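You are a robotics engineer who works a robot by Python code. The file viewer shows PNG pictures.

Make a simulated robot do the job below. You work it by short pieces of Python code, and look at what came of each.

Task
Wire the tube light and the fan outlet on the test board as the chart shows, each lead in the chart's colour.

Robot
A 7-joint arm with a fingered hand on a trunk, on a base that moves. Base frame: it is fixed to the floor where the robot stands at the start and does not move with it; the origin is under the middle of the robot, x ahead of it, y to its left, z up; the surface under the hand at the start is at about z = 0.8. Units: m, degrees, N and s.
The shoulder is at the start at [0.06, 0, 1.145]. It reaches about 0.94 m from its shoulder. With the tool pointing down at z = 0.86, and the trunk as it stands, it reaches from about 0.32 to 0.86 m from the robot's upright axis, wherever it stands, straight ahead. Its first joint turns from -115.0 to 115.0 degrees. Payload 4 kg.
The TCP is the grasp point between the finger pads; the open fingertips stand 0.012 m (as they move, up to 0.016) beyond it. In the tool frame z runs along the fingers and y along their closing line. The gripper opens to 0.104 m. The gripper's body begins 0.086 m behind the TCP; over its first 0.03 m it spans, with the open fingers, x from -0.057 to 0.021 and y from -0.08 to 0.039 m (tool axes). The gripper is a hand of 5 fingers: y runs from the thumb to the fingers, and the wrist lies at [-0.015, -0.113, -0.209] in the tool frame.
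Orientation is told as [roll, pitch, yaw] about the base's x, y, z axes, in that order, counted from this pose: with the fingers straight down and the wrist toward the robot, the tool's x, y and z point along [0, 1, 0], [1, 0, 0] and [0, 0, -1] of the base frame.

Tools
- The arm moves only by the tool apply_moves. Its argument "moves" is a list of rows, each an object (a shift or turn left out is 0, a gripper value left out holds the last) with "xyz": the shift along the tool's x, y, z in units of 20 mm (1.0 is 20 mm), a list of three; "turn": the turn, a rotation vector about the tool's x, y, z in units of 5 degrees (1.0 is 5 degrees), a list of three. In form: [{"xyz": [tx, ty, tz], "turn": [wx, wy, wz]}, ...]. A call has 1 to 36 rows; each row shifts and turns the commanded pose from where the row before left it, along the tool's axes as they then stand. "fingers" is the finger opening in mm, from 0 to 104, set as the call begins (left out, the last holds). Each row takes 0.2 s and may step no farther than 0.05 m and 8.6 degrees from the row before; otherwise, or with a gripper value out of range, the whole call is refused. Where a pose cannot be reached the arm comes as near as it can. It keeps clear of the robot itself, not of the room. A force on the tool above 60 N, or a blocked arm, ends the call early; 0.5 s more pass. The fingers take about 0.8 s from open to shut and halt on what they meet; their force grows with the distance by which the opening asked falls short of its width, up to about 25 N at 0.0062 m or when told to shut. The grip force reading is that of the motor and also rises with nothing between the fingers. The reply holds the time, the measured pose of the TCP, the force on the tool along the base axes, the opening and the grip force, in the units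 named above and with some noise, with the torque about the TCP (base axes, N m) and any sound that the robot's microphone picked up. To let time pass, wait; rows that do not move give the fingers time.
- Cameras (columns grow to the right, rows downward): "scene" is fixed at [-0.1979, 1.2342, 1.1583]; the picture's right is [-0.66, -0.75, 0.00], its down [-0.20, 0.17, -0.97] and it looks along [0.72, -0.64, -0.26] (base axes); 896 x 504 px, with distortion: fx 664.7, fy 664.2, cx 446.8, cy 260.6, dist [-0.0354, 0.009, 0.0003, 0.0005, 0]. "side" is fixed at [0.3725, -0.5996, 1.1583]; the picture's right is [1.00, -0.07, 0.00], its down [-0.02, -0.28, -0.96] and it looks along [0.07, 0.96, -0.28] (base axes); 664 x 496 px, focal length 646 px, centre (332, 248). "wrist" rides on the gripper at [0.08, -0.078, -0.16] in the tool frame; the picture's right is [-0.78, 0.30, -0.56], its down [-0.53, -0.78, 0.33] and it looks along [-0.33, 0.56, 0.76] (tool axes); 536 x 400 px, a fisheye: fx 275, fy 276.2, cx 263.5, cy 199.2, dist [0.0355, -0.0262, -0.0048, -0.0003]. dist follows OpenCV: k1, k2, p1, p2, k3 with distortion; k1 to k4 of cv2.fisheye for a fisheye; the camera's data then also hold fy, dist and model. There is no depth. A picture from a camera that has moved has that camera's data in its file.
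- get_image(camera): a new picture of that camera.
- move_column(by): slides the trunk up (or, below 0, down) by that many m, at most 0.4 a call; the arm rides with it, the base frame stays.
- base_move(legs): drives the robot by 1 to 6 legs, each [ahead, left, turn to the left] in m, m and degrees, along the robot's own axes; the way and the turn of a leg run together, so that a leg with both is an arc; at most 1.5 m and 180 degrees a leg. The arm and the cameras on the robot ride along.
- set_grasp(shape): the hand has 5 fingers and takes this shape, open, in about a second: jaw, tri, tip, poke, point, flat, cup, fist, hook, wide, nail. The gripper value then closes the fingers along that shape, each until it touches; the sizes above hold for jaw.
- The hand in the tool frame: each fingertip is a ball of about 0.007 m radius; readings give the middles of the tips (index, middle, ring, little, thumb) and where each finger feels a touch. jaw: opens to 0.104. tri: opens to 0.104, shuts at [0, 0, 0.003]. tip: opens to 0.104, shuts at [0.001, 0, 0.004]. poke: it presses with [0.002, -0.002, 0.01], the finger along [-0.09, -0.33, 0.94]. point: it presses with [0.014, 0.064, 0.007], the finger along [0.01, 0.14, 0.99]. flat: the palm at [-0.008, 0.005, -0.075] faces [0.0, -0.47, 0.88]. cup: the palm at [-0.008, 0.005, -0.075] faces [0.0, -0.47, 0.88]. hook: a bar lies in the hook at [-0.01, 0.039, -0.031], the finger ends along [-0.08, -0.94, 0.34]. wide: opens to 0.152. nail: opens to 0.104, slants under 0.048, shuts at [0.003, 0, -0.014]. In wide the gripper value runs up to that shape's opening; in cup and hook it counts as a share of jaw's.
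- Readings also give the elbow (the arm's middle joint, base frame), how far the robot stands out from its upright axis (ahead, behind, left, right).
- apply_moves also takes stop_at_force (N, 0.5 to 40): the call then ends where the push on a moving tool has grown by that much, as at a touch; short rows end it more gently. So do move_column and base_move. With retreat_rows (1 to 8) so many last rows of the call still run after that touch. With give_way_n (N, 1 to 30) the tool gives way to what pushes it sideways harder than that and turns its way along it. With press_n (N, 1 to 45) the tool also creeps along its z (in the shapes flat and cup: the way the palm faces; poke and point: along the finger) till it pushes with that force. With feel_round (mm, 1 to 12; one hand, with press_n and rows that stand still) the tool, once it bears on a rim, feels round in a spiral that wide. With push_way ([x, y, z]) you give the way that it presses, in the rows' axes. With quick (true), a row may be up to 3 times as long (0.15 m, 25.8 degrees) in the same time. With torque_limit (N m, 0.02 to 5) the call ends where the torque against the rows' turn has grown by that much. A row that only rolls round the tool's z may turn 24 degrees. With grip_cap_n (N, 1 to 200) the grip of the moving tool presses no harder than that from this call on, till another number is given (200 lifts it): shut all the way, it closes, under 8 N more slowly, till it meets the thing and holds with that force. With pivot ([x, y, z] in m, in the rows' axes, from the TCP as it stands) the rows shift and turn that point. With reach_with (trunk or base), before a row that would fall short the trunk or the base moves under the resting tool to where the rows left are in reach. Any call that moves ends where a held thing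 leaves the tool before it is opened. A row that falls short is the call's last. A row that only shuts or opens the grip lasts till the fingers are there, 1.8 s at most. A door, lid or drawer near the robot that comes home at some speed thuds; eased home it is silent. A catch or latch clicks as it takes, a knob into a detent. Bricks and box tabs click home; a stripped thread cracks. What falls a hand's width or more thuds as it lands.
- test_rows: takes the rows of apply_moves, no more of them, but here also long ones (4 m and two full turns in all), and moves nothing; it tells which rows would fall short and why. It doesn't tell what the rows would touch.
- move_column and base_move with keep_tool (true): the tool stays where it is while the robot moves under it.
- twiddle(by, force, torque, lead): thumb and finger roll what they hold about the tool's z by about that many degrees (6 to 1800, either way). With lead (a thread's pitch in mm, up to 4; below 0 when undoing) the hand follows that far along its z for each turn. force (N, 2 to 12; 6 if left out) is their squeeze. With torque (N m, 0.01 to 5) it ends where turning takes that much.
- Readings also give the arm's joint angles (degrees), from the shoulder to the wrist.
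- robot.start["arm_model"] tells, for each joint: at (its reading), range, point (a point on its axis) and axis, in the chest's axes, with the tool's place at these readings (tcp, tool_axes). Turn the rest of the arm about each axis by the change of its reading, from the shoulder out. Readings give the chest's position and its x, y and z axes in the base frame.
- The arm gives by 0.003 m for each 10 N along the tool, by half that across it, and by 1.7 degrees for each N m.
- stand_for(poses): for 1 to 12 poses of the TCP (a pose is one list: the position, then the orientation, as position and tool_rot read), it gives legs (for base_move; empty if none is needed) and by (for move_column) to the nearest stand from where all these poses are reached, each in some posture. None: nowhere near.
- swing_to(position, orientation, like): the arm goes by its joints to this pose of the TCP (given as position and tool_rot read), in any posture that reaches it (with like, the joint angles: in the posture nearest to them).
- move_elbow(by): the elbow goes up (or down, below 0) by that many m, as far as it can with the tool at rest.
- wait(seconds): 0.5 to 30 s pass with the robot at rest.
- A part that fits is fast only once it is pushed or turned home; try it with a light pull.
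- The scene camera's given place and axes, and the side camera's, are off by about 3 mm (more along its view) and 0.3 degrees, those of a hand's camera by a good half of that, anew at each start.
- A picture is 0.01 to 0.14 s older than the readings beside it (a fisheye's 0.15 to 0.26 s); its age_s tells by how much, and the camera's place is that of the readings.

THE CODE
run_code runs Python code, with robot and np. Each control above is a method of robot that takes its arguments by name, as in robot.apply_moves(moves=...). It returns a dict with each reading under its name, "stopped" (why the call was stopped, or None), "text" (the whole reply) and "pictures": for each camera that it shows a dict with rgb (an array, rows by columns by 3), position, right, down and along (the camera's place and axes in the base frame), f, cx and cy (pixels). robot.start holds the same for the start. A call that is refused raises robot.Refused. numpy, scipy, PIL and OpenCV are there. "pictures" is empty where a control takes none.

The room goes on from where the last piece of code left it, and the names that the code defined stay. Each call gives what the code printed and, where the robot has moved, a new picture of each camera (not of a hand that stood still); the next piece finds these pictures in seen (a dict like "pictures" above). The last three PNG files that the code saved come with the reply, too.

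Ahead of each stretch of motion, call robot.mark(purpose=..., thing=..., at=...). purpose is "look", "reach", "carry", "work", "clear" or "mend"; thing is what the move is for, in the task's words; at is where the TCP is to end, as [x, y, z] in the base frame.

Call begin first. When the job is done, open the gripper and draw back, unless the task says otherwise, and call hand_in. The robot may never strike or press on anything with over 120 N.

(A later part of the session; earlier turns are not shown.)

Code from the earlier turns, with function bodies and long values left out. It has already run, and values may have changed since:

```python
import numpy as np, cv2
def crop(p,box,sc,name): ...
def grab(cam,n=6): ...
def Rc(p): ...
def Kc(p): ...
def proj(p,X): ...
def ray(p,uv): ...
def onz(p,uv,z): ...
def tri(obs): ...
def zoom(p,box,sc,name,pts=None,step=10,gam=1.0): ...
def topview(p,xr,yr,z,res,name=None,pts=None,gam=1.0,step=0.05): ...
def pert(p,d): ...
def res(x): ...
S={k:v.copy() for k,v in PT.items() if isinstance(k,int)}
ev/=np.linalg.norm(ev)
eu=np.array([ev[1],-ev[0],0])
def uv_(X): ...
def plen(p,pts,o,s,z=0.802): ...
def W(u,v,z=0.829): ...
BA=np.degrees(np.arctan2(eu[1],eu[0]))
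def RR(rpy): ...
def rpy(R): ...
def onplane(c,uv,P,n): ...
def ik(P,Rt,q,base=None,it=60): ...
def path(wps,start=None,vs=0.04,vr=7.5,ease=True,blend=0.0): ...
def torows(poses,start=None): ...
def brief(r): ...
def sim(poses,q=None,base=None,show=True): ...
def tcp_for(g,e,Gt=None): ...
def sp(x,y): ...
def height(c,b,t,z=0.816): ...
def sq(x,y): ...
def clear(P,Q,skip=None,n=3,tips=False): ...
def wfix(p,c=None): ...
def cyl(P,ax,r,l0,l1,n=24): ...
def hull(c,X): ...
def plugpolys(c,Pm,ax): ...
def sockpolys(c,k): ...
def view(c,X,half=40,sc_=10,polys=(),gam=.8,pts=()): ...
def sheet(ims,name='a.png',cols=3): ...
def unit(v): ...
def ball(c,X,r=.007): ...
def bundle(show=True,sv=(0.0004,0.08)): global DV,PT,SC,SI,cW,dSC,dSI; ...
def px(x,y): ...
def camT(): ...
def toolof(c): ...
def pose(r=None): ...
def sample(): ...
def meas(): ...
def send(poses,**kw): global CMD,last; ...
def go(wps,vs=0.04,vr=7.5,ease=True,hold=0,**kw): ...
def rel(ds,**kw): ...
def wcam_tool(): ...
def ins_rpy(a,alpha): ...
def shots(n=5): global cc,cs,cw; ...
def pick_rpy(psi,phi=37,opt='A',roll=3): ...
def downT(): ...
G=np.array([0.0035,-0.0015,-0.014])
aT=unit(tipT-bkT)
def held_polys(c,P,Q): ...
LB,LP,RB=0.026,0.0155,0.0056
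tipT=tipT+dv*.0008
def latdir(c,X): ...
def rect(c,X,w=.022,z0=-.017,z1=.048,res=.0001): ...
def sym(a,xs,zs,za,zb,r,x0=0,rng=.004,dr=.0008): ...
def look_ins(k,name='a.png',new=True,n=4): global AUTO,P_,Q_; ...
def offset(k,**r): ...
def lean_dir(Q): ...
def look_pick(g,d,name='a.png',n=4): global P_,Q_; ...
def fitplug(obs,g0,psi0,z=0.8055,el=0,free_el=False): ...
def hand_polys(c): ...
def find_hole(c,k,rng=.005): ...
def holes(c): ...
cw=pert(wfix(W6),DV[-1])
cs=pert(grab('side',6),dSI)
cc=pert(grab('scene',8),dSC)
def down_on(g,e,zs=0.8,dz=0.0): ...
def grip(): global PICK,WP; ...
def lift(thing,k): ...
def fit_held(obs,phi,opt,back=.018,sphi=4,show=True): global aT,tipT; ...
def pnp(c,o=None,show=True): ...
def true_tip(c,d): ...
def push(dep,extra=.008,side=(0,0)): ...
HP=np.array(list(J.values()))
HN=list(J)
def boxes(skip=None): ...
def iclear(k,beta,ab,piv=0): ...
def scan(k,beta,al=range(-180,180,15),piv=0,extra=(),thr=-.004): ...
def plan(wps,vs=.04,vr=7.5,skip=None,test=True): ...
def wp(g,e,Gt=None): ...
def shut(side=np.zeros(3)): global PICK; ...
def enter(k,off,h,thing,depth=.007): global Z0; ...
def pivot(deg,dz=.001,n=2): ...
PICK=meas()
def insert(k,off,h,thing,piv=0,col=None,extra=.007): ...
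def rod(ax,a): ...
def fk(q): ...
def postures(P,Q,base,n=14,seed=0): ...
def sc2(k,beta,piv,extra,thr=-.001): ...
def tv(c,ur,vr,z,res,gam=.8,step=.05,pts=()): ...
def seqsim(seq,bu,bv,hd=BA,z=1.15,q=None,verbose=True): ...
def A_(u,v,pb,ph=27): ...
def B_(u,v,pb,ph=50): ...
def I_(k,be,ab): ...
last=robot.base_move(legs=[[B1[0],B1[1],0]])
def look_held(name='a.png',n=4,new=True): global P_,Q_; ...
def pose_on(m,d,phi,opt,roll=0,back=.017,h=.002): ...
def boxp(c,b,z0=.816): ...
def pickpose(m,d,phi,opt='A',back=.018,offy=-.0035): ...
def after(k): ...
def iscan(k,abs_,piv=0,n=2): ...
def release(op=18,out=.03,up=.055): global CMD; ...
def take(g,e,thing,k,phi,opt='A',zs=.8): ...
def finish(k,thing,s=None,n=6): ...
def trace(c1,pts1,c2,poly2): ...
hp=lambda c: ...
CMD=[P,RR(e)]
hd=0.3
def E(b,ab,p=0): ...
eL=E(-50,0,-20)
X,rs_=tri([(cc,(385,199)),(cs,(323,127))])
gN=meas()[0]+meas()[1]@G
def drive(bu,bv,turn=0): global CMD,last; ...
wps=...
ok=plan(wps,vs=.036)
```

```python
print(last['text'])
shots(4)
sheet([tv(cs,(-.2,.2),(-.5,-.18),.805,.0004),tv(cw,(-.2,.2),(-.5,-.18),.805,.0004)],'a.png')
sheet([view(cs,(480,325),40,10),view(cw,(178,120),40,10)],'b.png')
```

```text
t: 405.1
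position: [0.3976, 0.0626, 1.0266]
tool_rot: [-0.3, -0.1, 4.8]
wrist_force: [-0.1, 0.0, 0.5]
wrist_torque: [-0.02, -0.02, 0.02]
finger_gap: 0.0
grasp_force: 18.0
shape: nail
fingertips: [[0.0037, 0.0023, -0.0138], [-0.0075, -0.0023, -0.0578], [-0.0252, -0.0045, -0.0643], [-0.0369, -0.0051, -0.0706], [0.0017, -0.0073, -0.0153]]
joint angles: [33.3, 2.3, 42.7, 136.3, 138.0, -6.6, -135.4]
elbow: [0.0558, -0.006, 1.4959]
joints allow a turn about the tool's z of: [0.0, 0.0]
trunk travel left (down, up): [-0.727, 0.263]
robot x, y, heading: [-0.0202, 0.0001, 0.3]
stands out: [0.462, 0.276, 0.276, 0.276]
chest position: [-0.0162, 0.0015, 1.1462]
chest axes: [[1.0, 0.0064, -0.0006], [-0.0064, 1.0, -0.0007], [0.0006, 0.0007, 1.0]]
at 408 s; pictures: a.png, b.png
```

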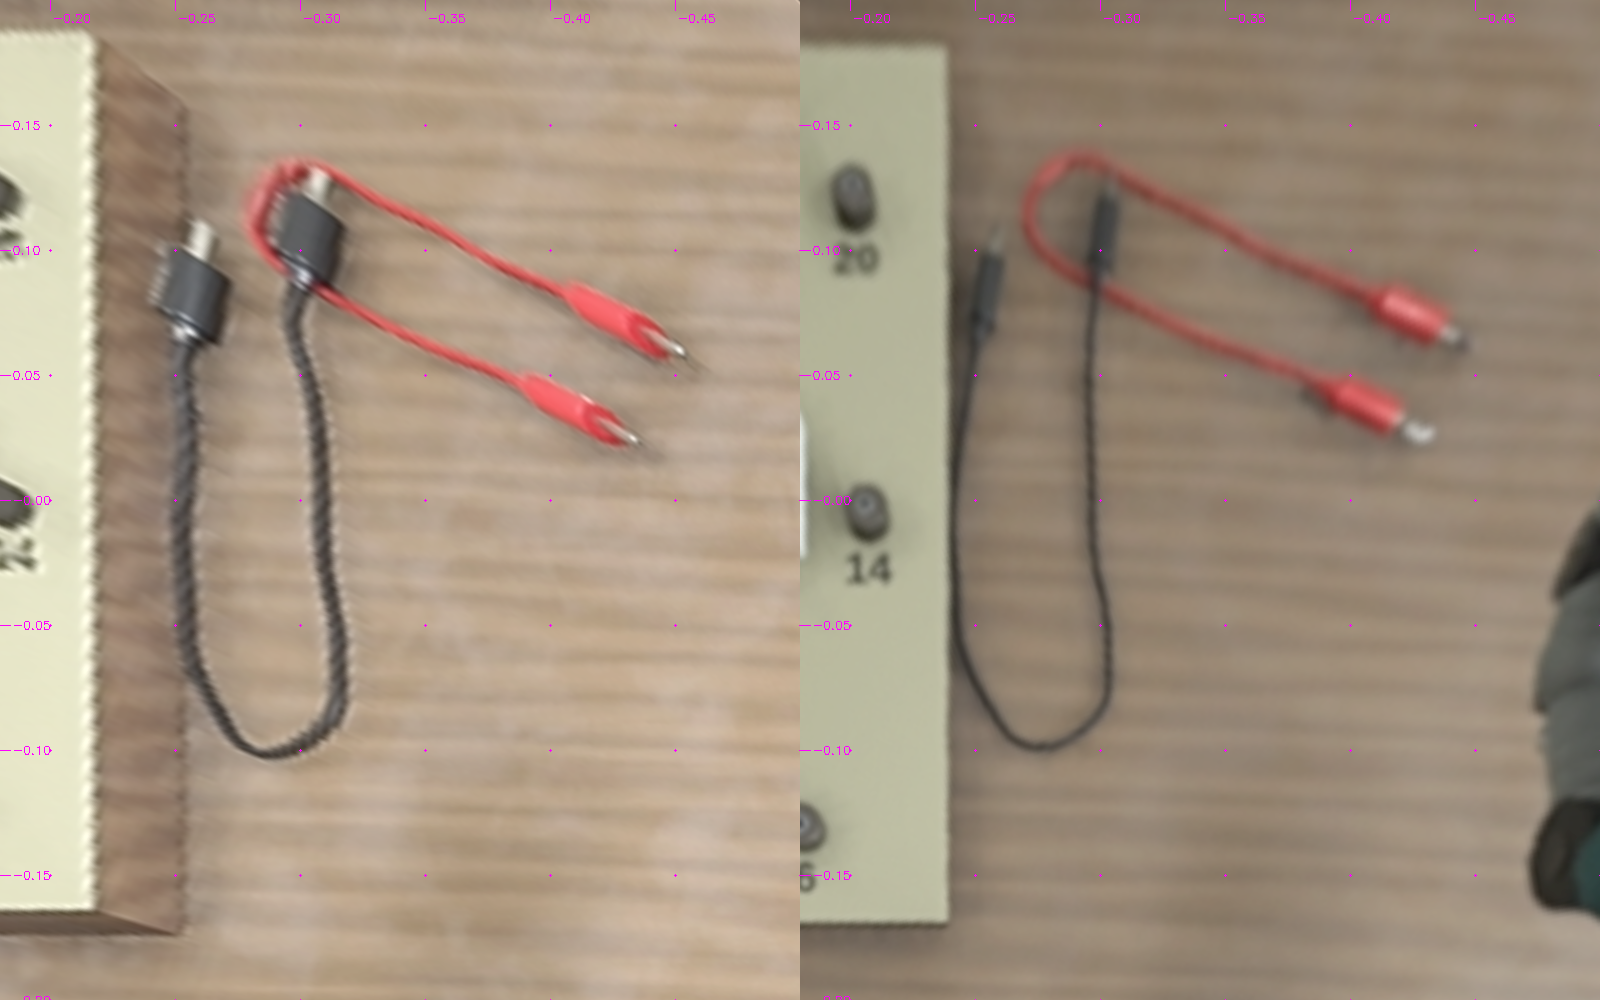

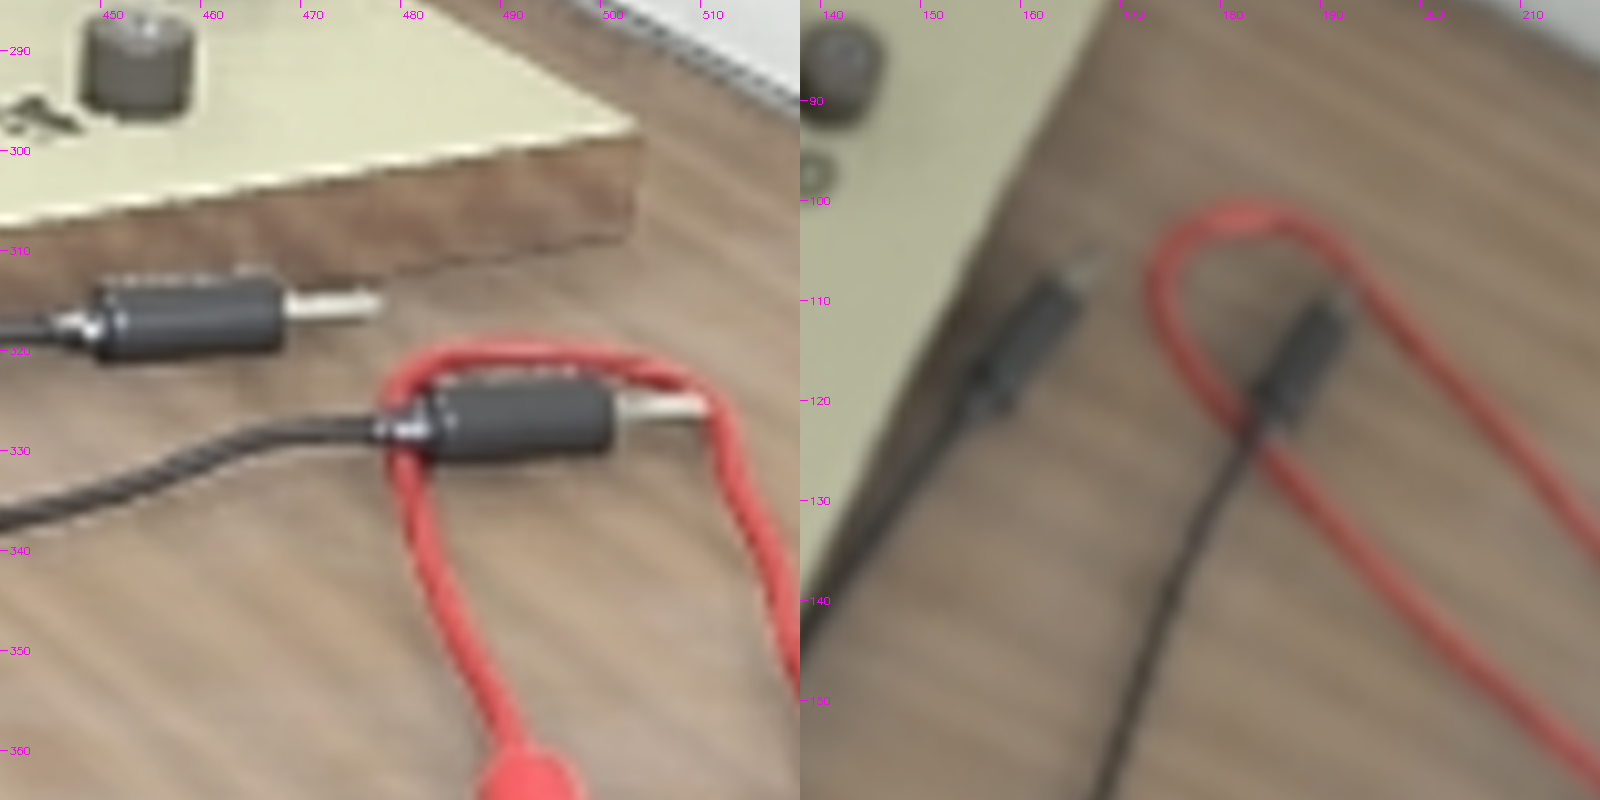

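```python
ob=[(cs,'t',(510.3,325.6)),(cs,'f',(501.2,326.0)),(cs,'b',(483.2,327.3)),(cw,'f',(190.4,110.8)),(cw,'b',(185.2,119.8))]
m,d,psi=fitplug(ob,W(.104,-.303,0),10)
ob2=[(cs,'t',(478,315)),(cs,'f',(468.2,315.7)),(cs,'b',(450,317.4)),(cw,'f',(164.2,108.8)),(cw,'b',(157.6,117.8))]
mo,do,_=fitplug(ob2,W(.084,-.256,0),10)
for phi in (48,52):
    g,e=pickpose(m,d,phi,'B',offy=-.002); print(g,e,clear(tcp_for(g,e),RR(e),n=3))
    X=tcp_for(g,e)+HP[:,:3]@RR(e).T; t_=np.clip((X-mo)@do,-.013,.013); dd=np.linalg.norm(X-mo-t_[:,None]*do,axis=1)-HP[:,3]-RB; print('to other plug',dd.min().round(4),HN[dd.argmin()])
qa=np.array(last['joint angles'])
seqsim([('pick',g,e),('up',W(.07,-.29,1.24),E(-50,20,-12)),('over',W(-.05,-.52,1.215),E(-48,-12,-14)),('turn',W(-.1,-.36,1.06),E(0,-20)),('14',)+I_(14,38,-20),('pick2',)+B_(-.03,-.42,-90,50),('h5',S[5]+[0,0,.04],E(39,22))],-.586,-.293,hd=hd,q=qa)
```

```text
mid [0.6476 0.19   0.805 ] [ 0.1063 -0.3023] psi 8.4 el 0.5 res [ 1.7 -1.8 -1.  -0.7 -0.4 -0.3  1.   1.3  0.3  1.4 -1.3  0.8]
mid [0.6126 0.2281 0.8052] [ 0.0838 -0.2557] psi 6.4 el 0.0 res [ 0.4 -0.4 -0.7 -0.3  0.6 -1.1  0.6  0.9 -0.2  1.1 -0.7  0. ]
[0.6429 0.1873 0.808 ] [-48, 0, np.float64(98.44070276761767)] [(0.0007, 'ttip', 'table'), (0.0071, 'idxPIP', 'board'), (0.0352, 'idxPIP', 's20')]
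to other plug -0.0016 idxDIP-idxPIP0
[0.6429 0.1873 0.808 ] [-52, 0, np.float64(98.44070276761767)] [(0.0006, 'ttip', 'table'), (0.0064, 'idxPIP', 'board'), (0.0353, 'idxPIP', 's20')]
to other plug -0.0023 idxDIP-idxPIP0
pick [  32.   95.   60.   83.  -43.   -1. -114.] margin 18 err 0.000 elbow [-0.3  -0.57] 1.12
up [ -10.   20.   25.   93.   91.  -39. -137.] margin 35 err 0.000 elbow [-0.41 -0.32] 1.48
over [   3.   11.   14.  108.   89.  -42. -122.] margin 29 err 0.000 elbow [-0.47 -0.33] 1.49
turn [   7.   11.   20.  123.  129.  -16. -120.] margin 26 err 0.000 elbow [-0.47 -0.34] 1.49
14 [-42.  61. -26. 112. 154.  48. -95.] margin 10 err 0.000 elbow [-0.25 -0.18] 1.32
pick2 [ -72.   99.  -62.  103.  154.    9. -114.] margin 10 err 0.000 elbow [-0.33 -0.03] 1.1
h5 [-52.  64. -36. 116. 124.  74. -99.] margin 11 err 0.000 elbow [-0.27 -0.13] 1.3
at 408 s; pictures: none, as the robot has not moved
```

```python
g,e=pickpose(m,d,50,'B',offy=-.0035)
b_=W(-.586,-.293,0)
for o in postures(tcp_for(g,e),RR(e),(b_[0],b_[1],.3,1.146))[:6]: print(round(o[0]),o[1].round(0),np.round(uv_(o[2]),2),o[2][2].round(2))
wps=[wp(W(-.03,-.32,.96),E(-32,25)),wp(g+[0,0,.06]-eu*.02,[e[0]+3,0,e[2]-8]),wp(g+[0,0,.032],e)]
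ok=plan(wps)
```

```text
62 [-17.  72. -15.  83. -57. -53. -29.] [-0.2  -0.31] 1.25
61 [  32.   94.   60.   83.  -50.    1. -103.] [-0.3  -0.57] 1.12
61 [  32.   94.   60.   83.  -53.    1. -100.] [-0.3  -0.57] 1.12
61 [ 32.  94.  61.  83. -72.   2. -83.] [-0.3  -0.57] 1.12
58 [-23.  74. -23.  83. -53. -57. -25.] [-0.2  -0.27] 1.24
47 [-36.  82. -43.  83. -41. -68. -13.] [-0.2 -0.2] 1.19
sim q [  6.  30.  30. 121.  61. -28. -94.] err 0.0001 margin 18 elbow [ 0.22 -0.02  1.45] wrist [0.36 0.12 1.16]
sim q [ 17.  56.  38. 107.   4. -24. -97.] err 0.0000 margin 33 elbow [ 0.32 -0.08  1.34] wrist [0.44 0.09 1.07]
sim q [  32.   88.   59.   86.  -38.    1. -111.] err 0.0002 margin 49 elbow [ 0.34 -0.18  1.16] wrist [0.52 0.05 0.98]
17 rows; clearance (0.0321, 'idxDIP-idxPIP0', 'board')
every row is in reach
at 410 s; pictures: scene, wrist, side
```

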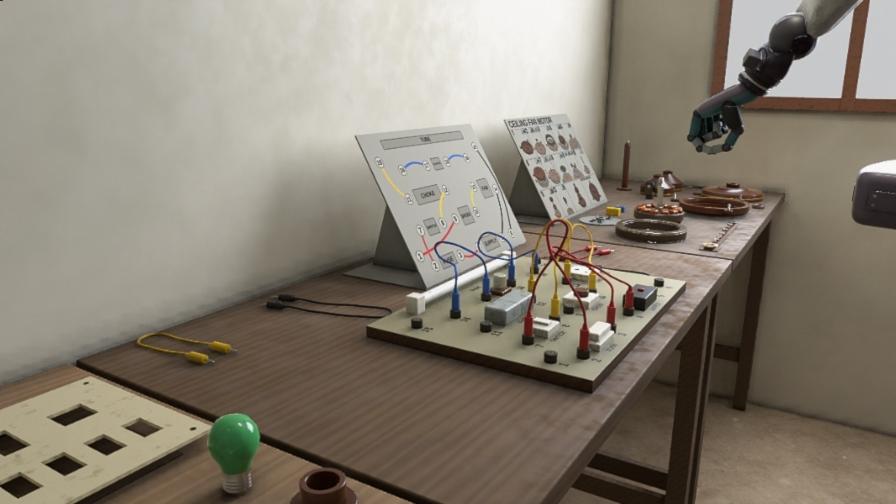

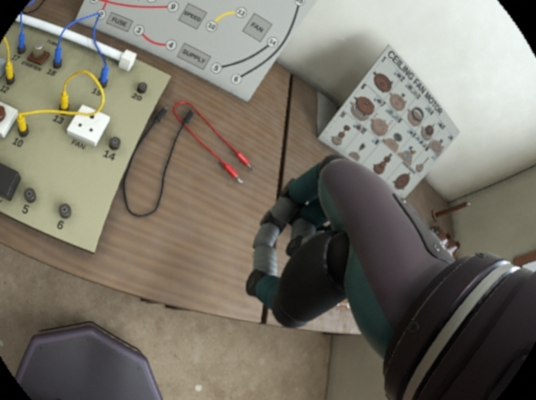

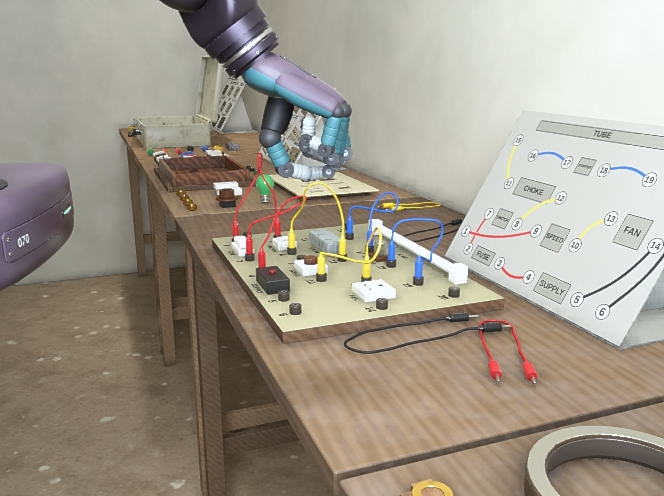

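```python
robot.mark(purpose='mend',thing='dropped black lead, first plug',at=list(tcp_for(g,e)))
go(wps,fingers=18); shots(1); look_pick(m,d)
```

```text
t 415.3 stop None pos [0.6568, 0.191, 0.8327] rot [-50.1, -0.2, 98.4] F [-0.4, -0.3, 0.0] T [0.0, 0.0, 0.02] gap 0.0175 gf 0.1 q [32.1, 88.1, 59.2, 86.2, -36.7, 0.3, -112.1]
    joints allow a turn about the tool's z of: [40.0, -300.0]
    off cmd mm [ 0.6  1.1 -1.2] deg [ 0.19  0.03 -0.01]
at 415 s; pictures: scene, wrist, side, a.png
```

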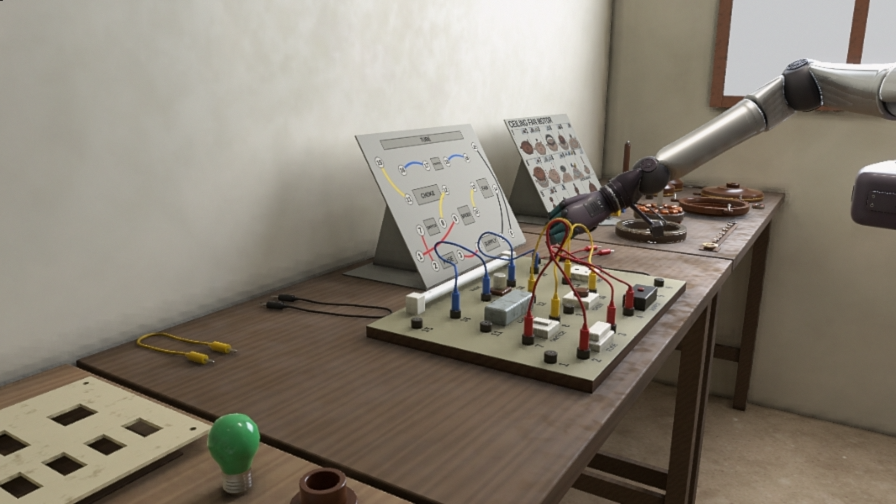

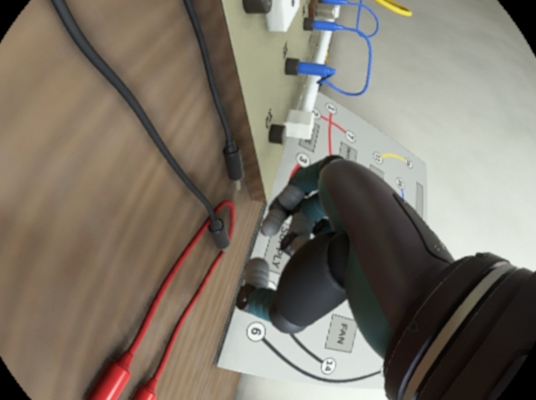

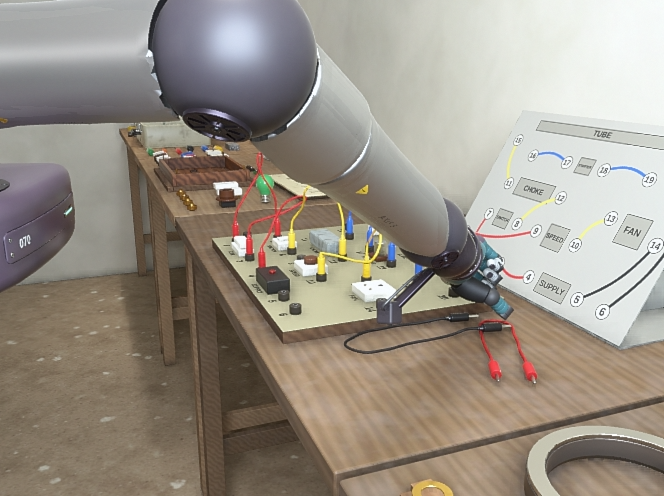

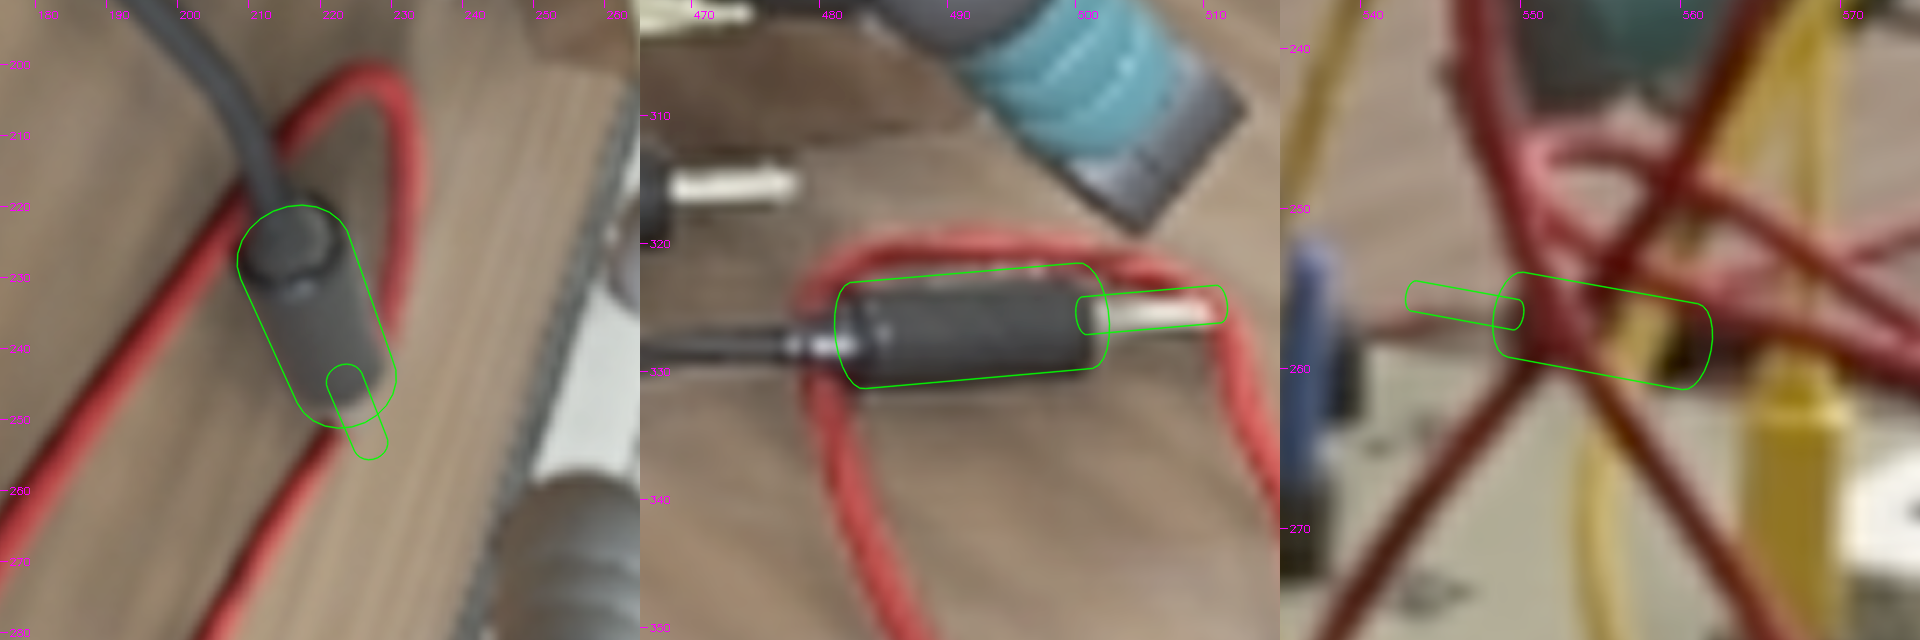

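```python
ob=[(cs,'t',(510.3,325.6)),(cs,'f',(501.4,326.2)),(cs,'b',(483.4,327.3)),(cw,'f',(222.6,242.3)),(cw,'b',(215.7,225.2))]
m,d,psi=fitplug(ob,m,8,free_el=False)
g,e=pickpose(m,d,50,'B',offy=-.003); print(g,e)
down_on(g,e)
shots(1); look_pick(m,d)
```

```text
mid [0.6474 0.1904 0.8047] [ 0.1063 -0.3019] psi 8.3 el 0.5 res [ 1.4 -1.5 -1.8 -0.9 -1.2 -0.1  0.6  1.6  0.4  0.9 -2.1  0.8]
[0.6429 0.1867 0.8077] [-50, 0, np.float64(98.26895683028653)]
t 416.7 stop None pos [0.6591, 0.1912, 0.8028] rot [-50.1, -0.1, 98.4] F [-0.5, -0.1, -0.2] T [0.03, -0.01, 0.0] gap 0.0175 gf 0.2 q [31.9, 93.1, 59.7, 83.3, -39.1, 0.5, -114.0]
    joints allow a turn about the tool's z of: [30.0, -310.0]
    off cmd mm [ 2.6  0.7 -0.1] deg [ 0.11 -0.02  0.17]
at 417 s; pictures: scene, wrist, side, a.png
```

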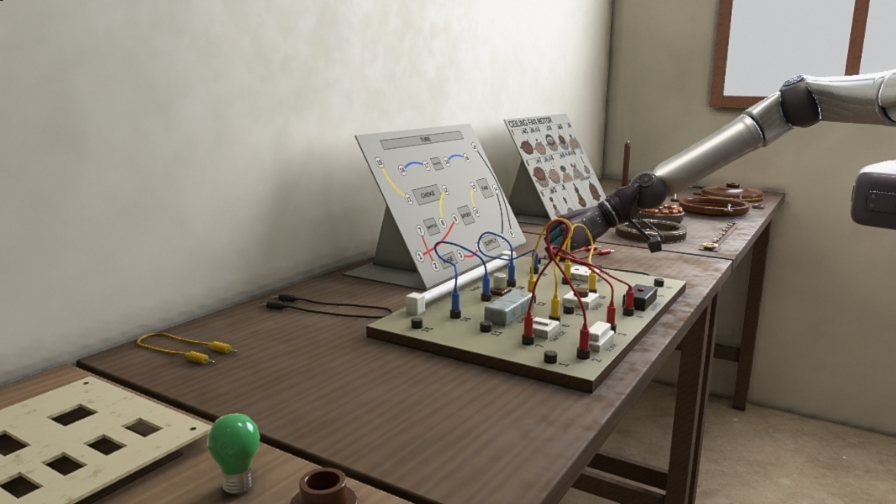

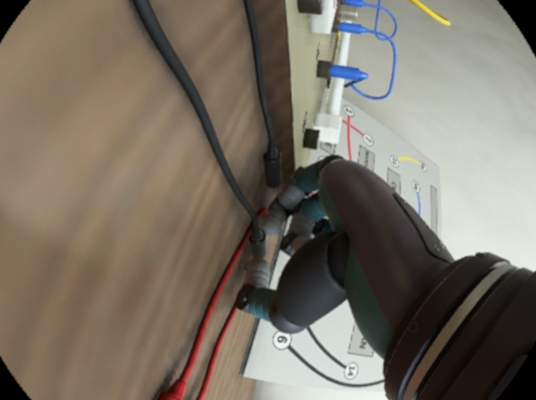

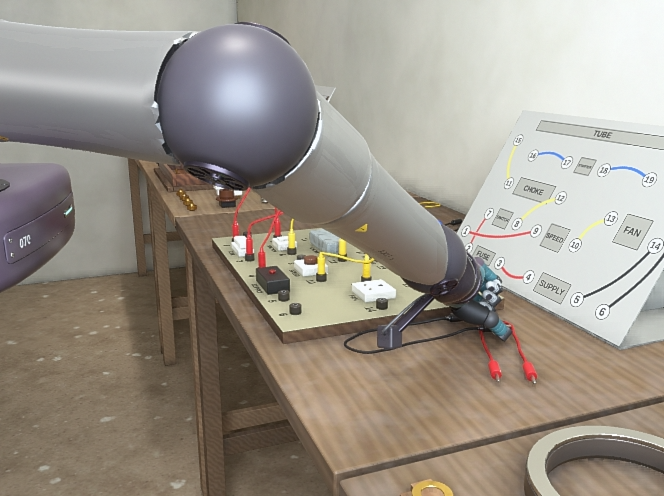

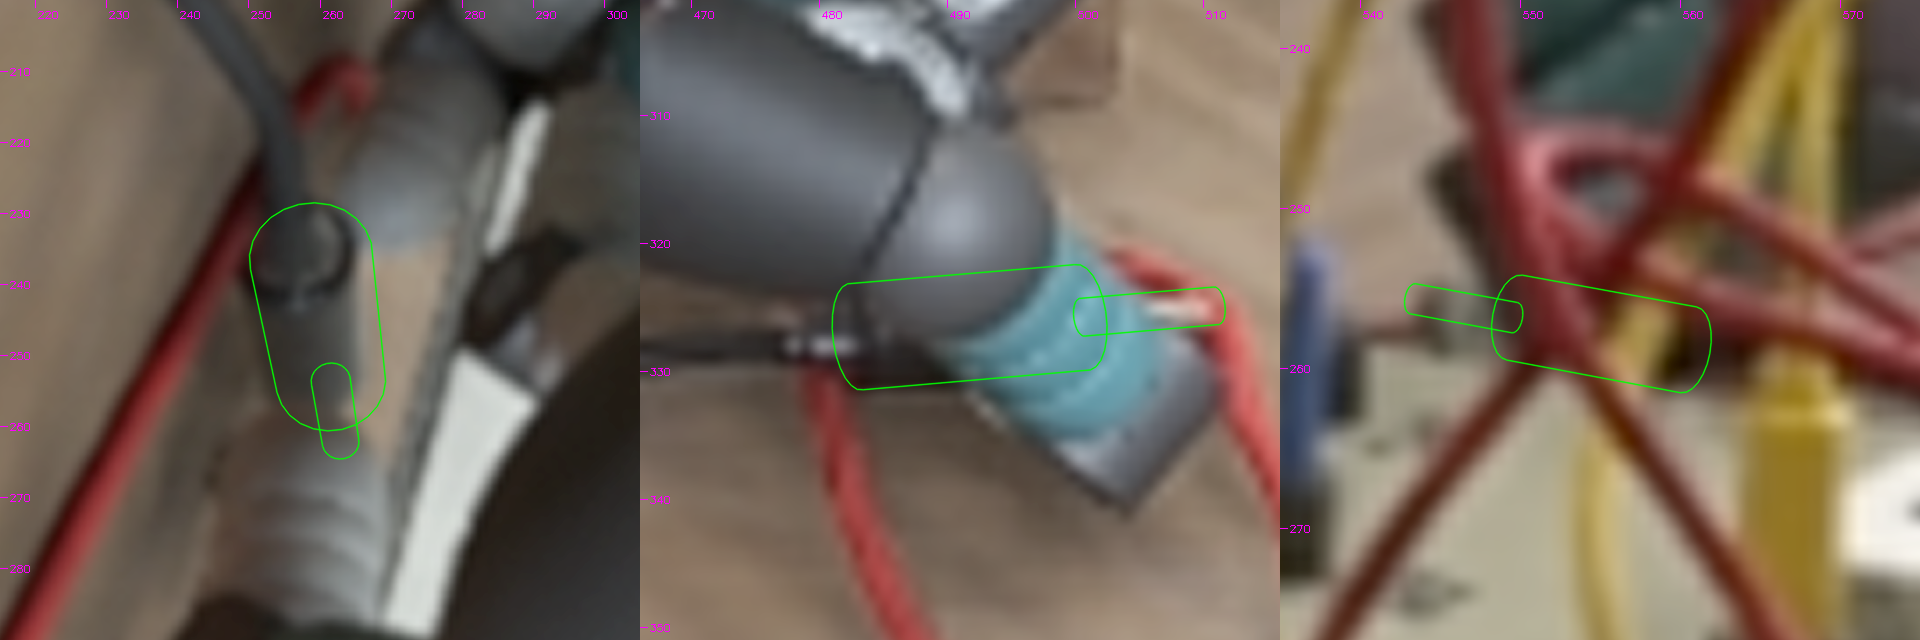

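```python
def lift(thing,k,cap=6):
    robot.mark(purpose='carry',thing=thing,at=list(S[k]+[0,0,0.016]))
    rel([[0,0,.004],[0,0,.007],[0,0,.008]])
    if not last['stopped']: rel([[0,0,.006],[0,0,.006],[0,0,.004]],fingers=0,grip_cap_n=cap)
def grip(shift=(0,0,0)):
    global PICK,WP
    s_=np.array(shift,float)
    rel([s_,[0,0,0],[0,0,0]],press_n=3,push_way=downT())
    rel([[0,0,0]]*5,press_n=3,push_way=downT(),fingers=0,grip_cap_n=5)
    PICK=meas(); WP=wfix(grab('wrist',2)); print('G at pick',PICK[0]+PICK[1]@G,last['fingertips'][0],last['fingertips'][4])
grip(-d*.0015)
if last['finger_gap']>.004:
    lift('black lead, first plug',14)
    fit_held([],50,'B',back=.018,sphi=1,show=False)
    shots(1); look_held(); HELD0=cw
```

```text
t 417.5 stop None pos [0.6563, 0.191, 0.8013] rot [-50.1, -0.2, 98.4] F [0.9, -0.7, 3.7] T [-0.01, 0.03, -0.02] gap 0.0176 gf 0.1 q [32.0, 93.3, 59.5, 83.6, -39.2, 0.2, -114.0]
    mean force: [0.71, -0.19, 1.28]
    touch: [-, -, -, -, [0.0081, -0.0123, -0.0077]]
    joints allow a turn about the tool's z of: [30.0, -310.0]
t 419.2 stop None pos [0.6561, 0.1915, 0.8016] rot [-50.1, -0.2, 98.4] F [0.1, 1.9, 2.6] T [0.01, 0.04, -0.05] gap 0.0077 gf 4.8 q [32.0, 93.3, 59.6, 83.6, -39.2, 0.2, -113.9]
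    mean force: [0.03, 1.26, 3.73]
    touch: [[0.0037, 0.0049, -0.0102], -, -, -, [0.0039, -0.0067, -0.0137]]
    joints allow a turn about the tool's z of: [30.0, -310.0]
G at pick [0.6439 0.188  0.8074] [0.0025, 0.0102, -0.0127] [0.0015, -0.0118, -0.0165]
t 420.5 stop None pos [0.6553, 0.1911, 0.8186] rot [-50.1, -0.1, 98.4] F [0.0, -0.1, 0.2] T [0.01, -0.02, 0.0] gap 0.0069 gf 3.2 q [32.1, 90.3, 59.2, 85.3, -38.2, 0.1, -112.5]
    touch: [[0.0036, 0.0047, -0.0123], -, -, -, [0.0038, -0.0073, -0.0133]]
    joints allow a turn about the tool's z of: [30.0, -310.0]
    off cmd mm [-1.1 -0.9 -2.1] deg [-0.13  0.05  0.02]
t 421.4 stop None pos [0.6574, 0.1894, 0.8349] rot [-50.1, -0.2, 98.4] F [0.1, 0.0, -0.4] T [0.04, 0.01, -0.01] gap 0.0069 gf 3.5 q [32.1, 87.9, 59.2, 86.3, -37.3, 0.4, -111.2]
    touch: [[0.0041, 0.0049, -0.0115], -, -, -, [0.0048, -0.0063, -0.0141]]
    joints allow a turn about the tool's z of: [40.0, -300.0]
    off cmd mm [ 1.5 -1.3 -0.9] deg [ 0.01 -0.    0.02]
at 422 s; pictures: scene, wrist, side, a.png
```

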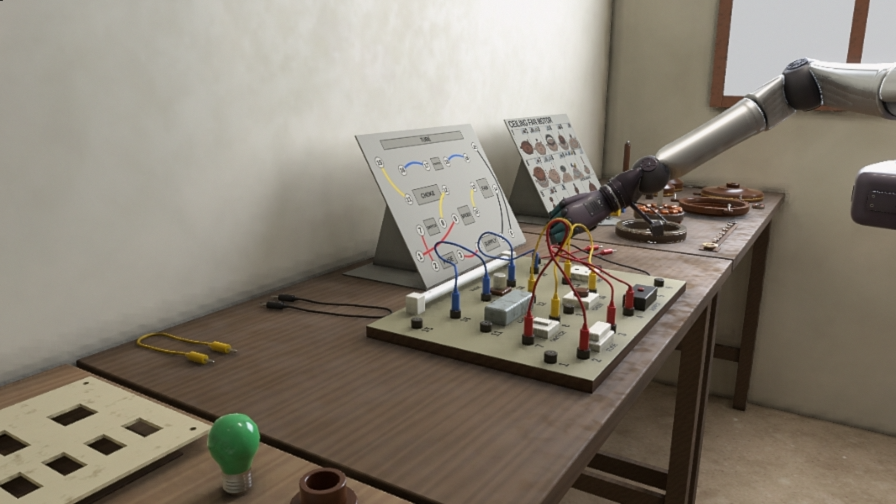

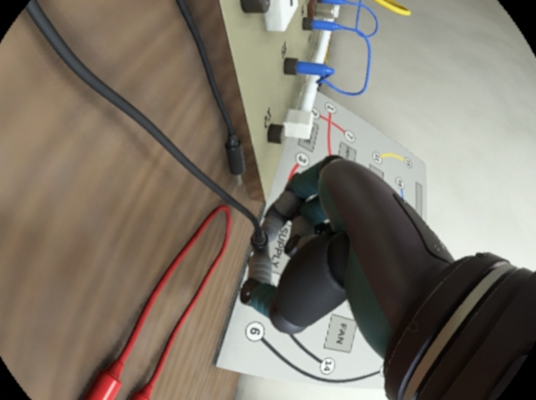

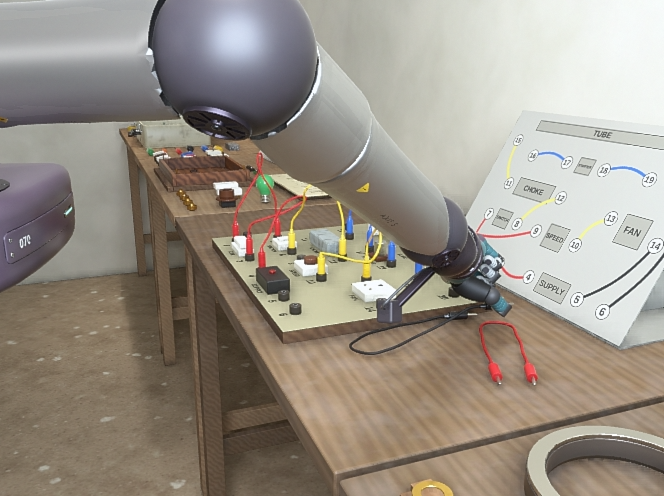

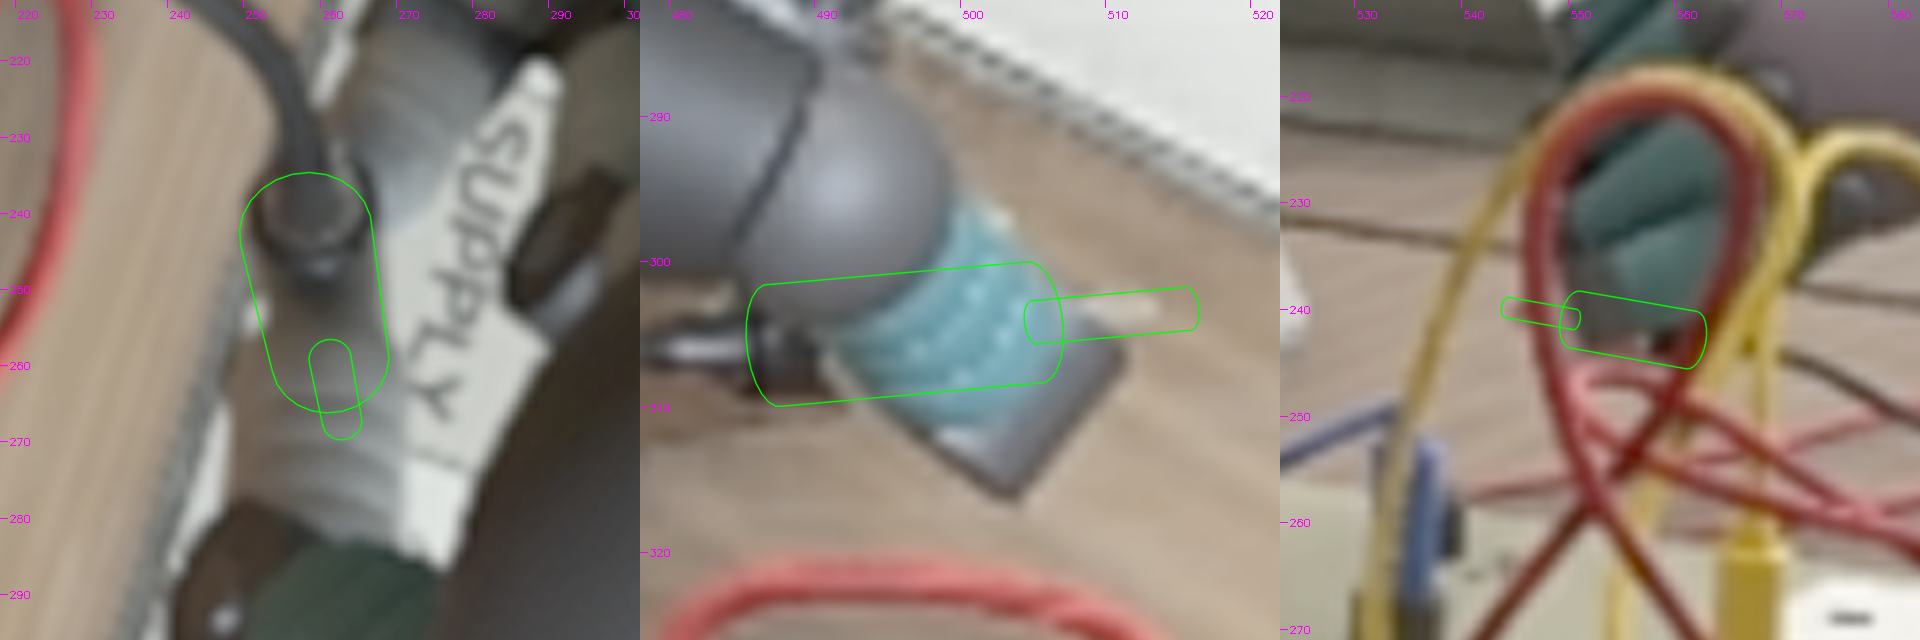

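```python
fit_held([('w','b',(258.8,240.6)),(cs,'t',(513.8,303.2))],50,'B',back=.017,sphi=2)
wps=[wp(W(.085,-.295,1.03),E(-50,50,-5)),wp(W(.07,-.30,1.21),E(-50,15,-12)),wp(W(.02,-.41,1.25),E(-49,0,-14)),wp(W(-.055,-.53,1.205),E(-48,-12,-14)),wp(W(-.08,-.47,1.14),E(-36,-18,-9)),wp(W(-.11,-.35,1.05),E(3,-22,0))]
ok=plan(wps,vs=.04)
if ok:
    go(wps,vs=.04,fingers=0,grip_cap_n=8); shots(1)
```

```text
phi 51.2 yaw 0.7 h,y,back,kin mm [ 2.3 -0.1 16.5 -0.5  0.1 -0.2] res [-0.5 -0.1  0.2 -0.1]
sim q [ -15.   23.   16.  100.   76.  -31. -122.] err 0.0001 margin 41 elbow [0.18 0.04 1.47] wrist [0.42 0.2  1.28]
sim q [  -3.   10.    5.  110.   88.  -40. -120.] err 0.0000 margin 28 elbow [0.1  0.   1.49] wrist [0.4  0.05 1.32]
sim q [   1.    9.   13.  126.  129.  -13. -115.] err 0.0000 margin 26 elbow [ 0.1  -0.    1.49] wrist [0.34 0.06 1.24]
27 rows; clearance (0.0824, 'idxDIP', 'board')
every row is in reach
t 428.3 stop None pos [0.4559, 0.08, 1.0368] rot [2.8, 0.1, -5.3] F [0.6, 0.4, -0.6] T [-0.01, -0.01, 0.05] gap 0.0062 gf 3.5 q [3.1, 9.3, 16.1, 125.8, 128.4, -13.7, -114.2]
    touch: [[0.0022, 0.0042, -0.011], -, -, -, [0.0033, -0.0069, -0.0131]]
    joints allow a turn about the tool's z of: [330.0, 0.0]
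    off cmd mm [0.7 1.6 1.1] deg [-0.12  0.08 -0.07]
at 429 s; pictures: scene, wrist, side
```

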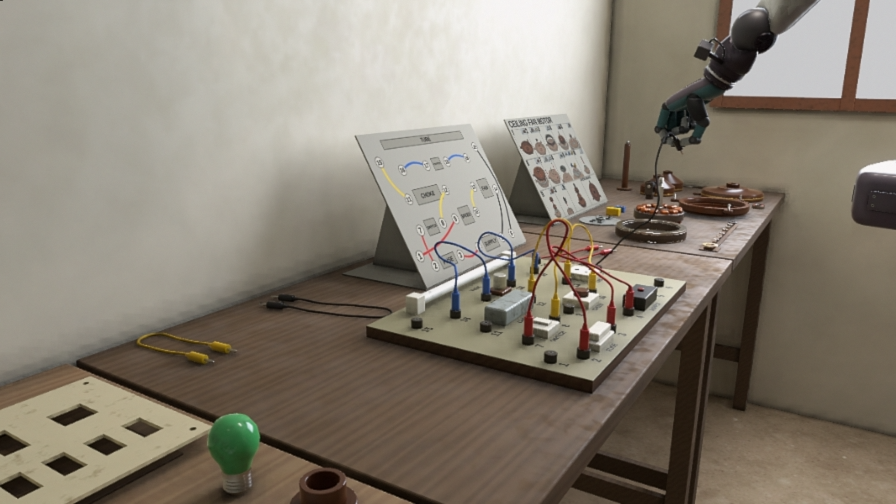

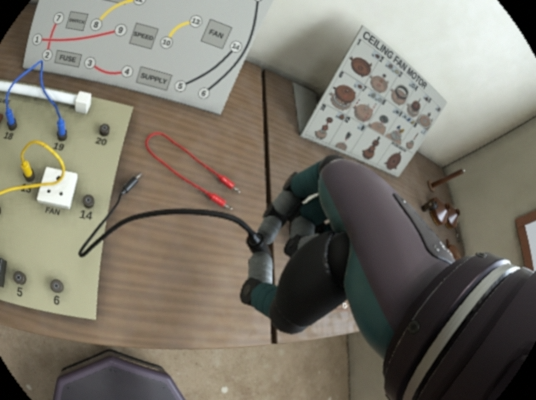

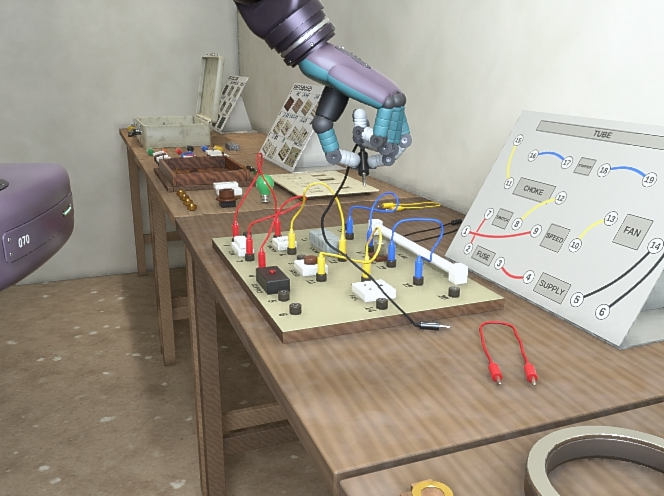

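```python
look_held(n=2)
sheet([tv(cs,(-.1,.1),(-.4,-.18),.805,.0004),tv(cw,(-.1,.1),(-.4,-.18),.805,.0004)],'b.png')
```

```text
at 433 s; pictures: a.png, b.png
```

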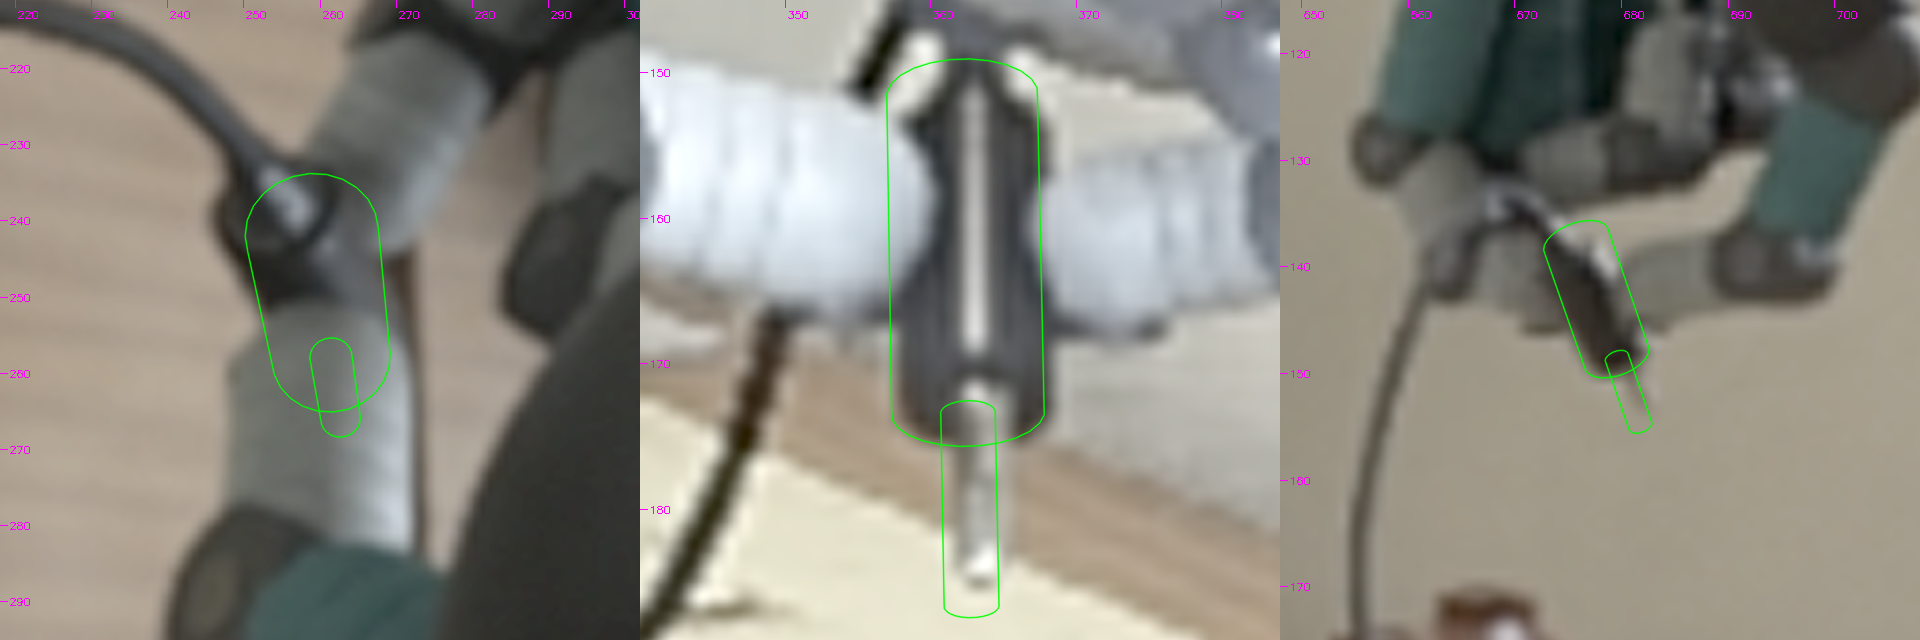

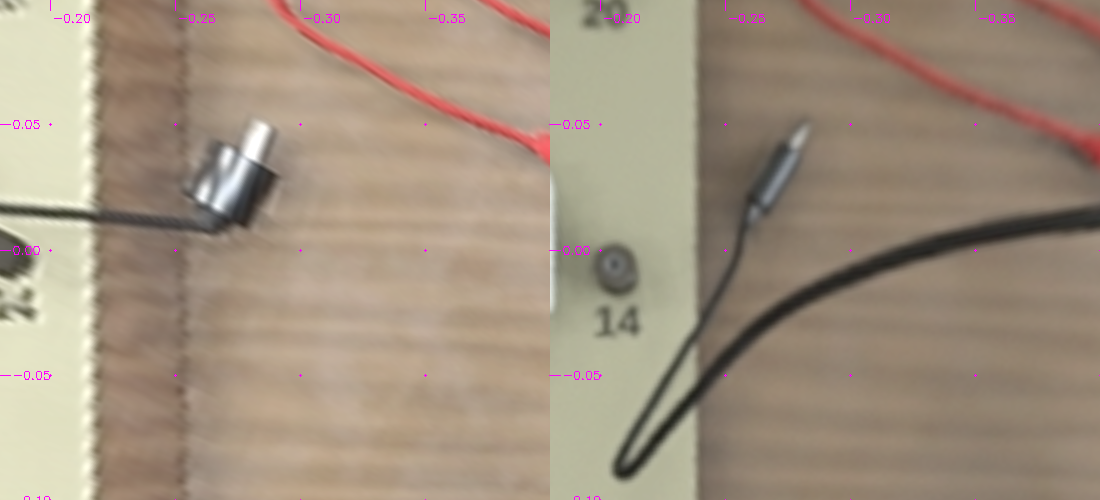

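```python
fit_held([('w','b',(254.3,239.3)),(cs,'t',(363.4,184.6)),(cs,'f',(363.2,171.0)),(cc,'t',(682.5,154.2))],42,'B',back=.0165,sphi=8)
eI=ins_rpy(aT,-22+BA); print(eI); iscan(14,[-30,-22,-15])
wps=[wp(W(-.095,-.50,1.04),E(0,-24,0)),wp(W(-.085,-.61,1.03),E(0,-26,0)),wp(W(-.09,-.48,1.0),E(14,-26,0)),wp(W(-.06,-.30,.94),[eI[0]-10,eI[1],eI[2]]),wp(S[14]+[0,0,.035]-ev*.01,eI,tipT),wp(S[14]+[0,0,.012],eI,tipT)]
ok=plan(wps,vs=.04,skip=14)
if ok:
    go(wps,vs=.04,fingers=0,grip_cap_n=10); shots(1); look_ins(14,n=2)
```

```text
phi 45.6 yaw 0.6 h,y,back,kin mm [ 3.6 -0.4 15.   0.8 -0.6  0.7] res [ 0.6  0.  -0.3 -0.6 -0.6  1.9 -1.2 -1.9]
[44.4033  0.6356 -5.19  ]
-30 [ 44.4   0.6 -13.2] [(0.0119, 'ringDIP', 'board'), (0.0136, 'ttip-thIP0', 'fan')] early [(0.0214, 'ttip-thIP0', 'fan')]
-22 [44.4  0.6 -5.2] [(0.0127, 'ringDIP', 'board'), (0.0162, 'ttip', 'fan')] early [(0.023, 'ttip', 'fan')]
-15 [44.4  0.6  1.8] [(0.0129, 'ringPIP-ringDIP0', 'board'), (0.0165, 'litPIP', 'table')] early [(0.0226, 'ringPIP', 'board')]
sim q [  49.   31.   35.  104.  145.  -15. -163.] err 0.0001 margin 9 elbow [ 0.16 -0.14  1.45] wrist [ 0.44 -0.15  1.23]
sim q [  30.   36.   32.  124.  158.   15. -150.] err 0.0000 margin 6 elbow [ 0.22 -0.1   1.43] wrist [ 0.37 -0.01  1.13]
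sim q [   8.   61.   27.  114.  164.   38. -146.] err 0.0002 margin 0 elbow [ 0.35 -0.04  1.32] wrist [0.38 0.1  1.  ]
20 rows; clearance (0.0378, 'ttip', 'fan')
every row is in reach
t 440.9 stop None pos [0.505, 0.2456, 0.8578] rot [44.1, 0.6, -5.0] F [-0.5, 1.0, -0.6] T [0.0, 0.02, 0.03] gap 0.0052 gf 4.5 q [-1.1, 57.5, 16.6, 114.5, 159.8, 40.7, -133.5]
    touch: [[0.0028, 0.0035, -0.0101], -, -, -, [0.0017, -0.0069, -0.0111]]
    joints allow a turn about the tool's z of: [250.0, -220.0]
    off cmd mm [-1.3 -1.1  0.1] deg [-0.32  0.    0.2 ]
w socket -2.0  body -2.5 (pred 0.4)  pin 2.3 (pred 0.4) l [ 0.49 -0.87]
s socket 0.1  body -3.5 (pred -1.1)  pin -4.8 (pred -1.1) l [ 0.99 -0.15]
c socket 1.3  body 2.2 (pred 1.7)  pin 2.3 (pred 1.7) l [-0.82 -0.58]
pred tip-socket mm [-1.3 -1.2 12.2] axis [ 0.    -0.006 -1.   ]
at 442 s; pictures: scene, wrist, side, a.png
```

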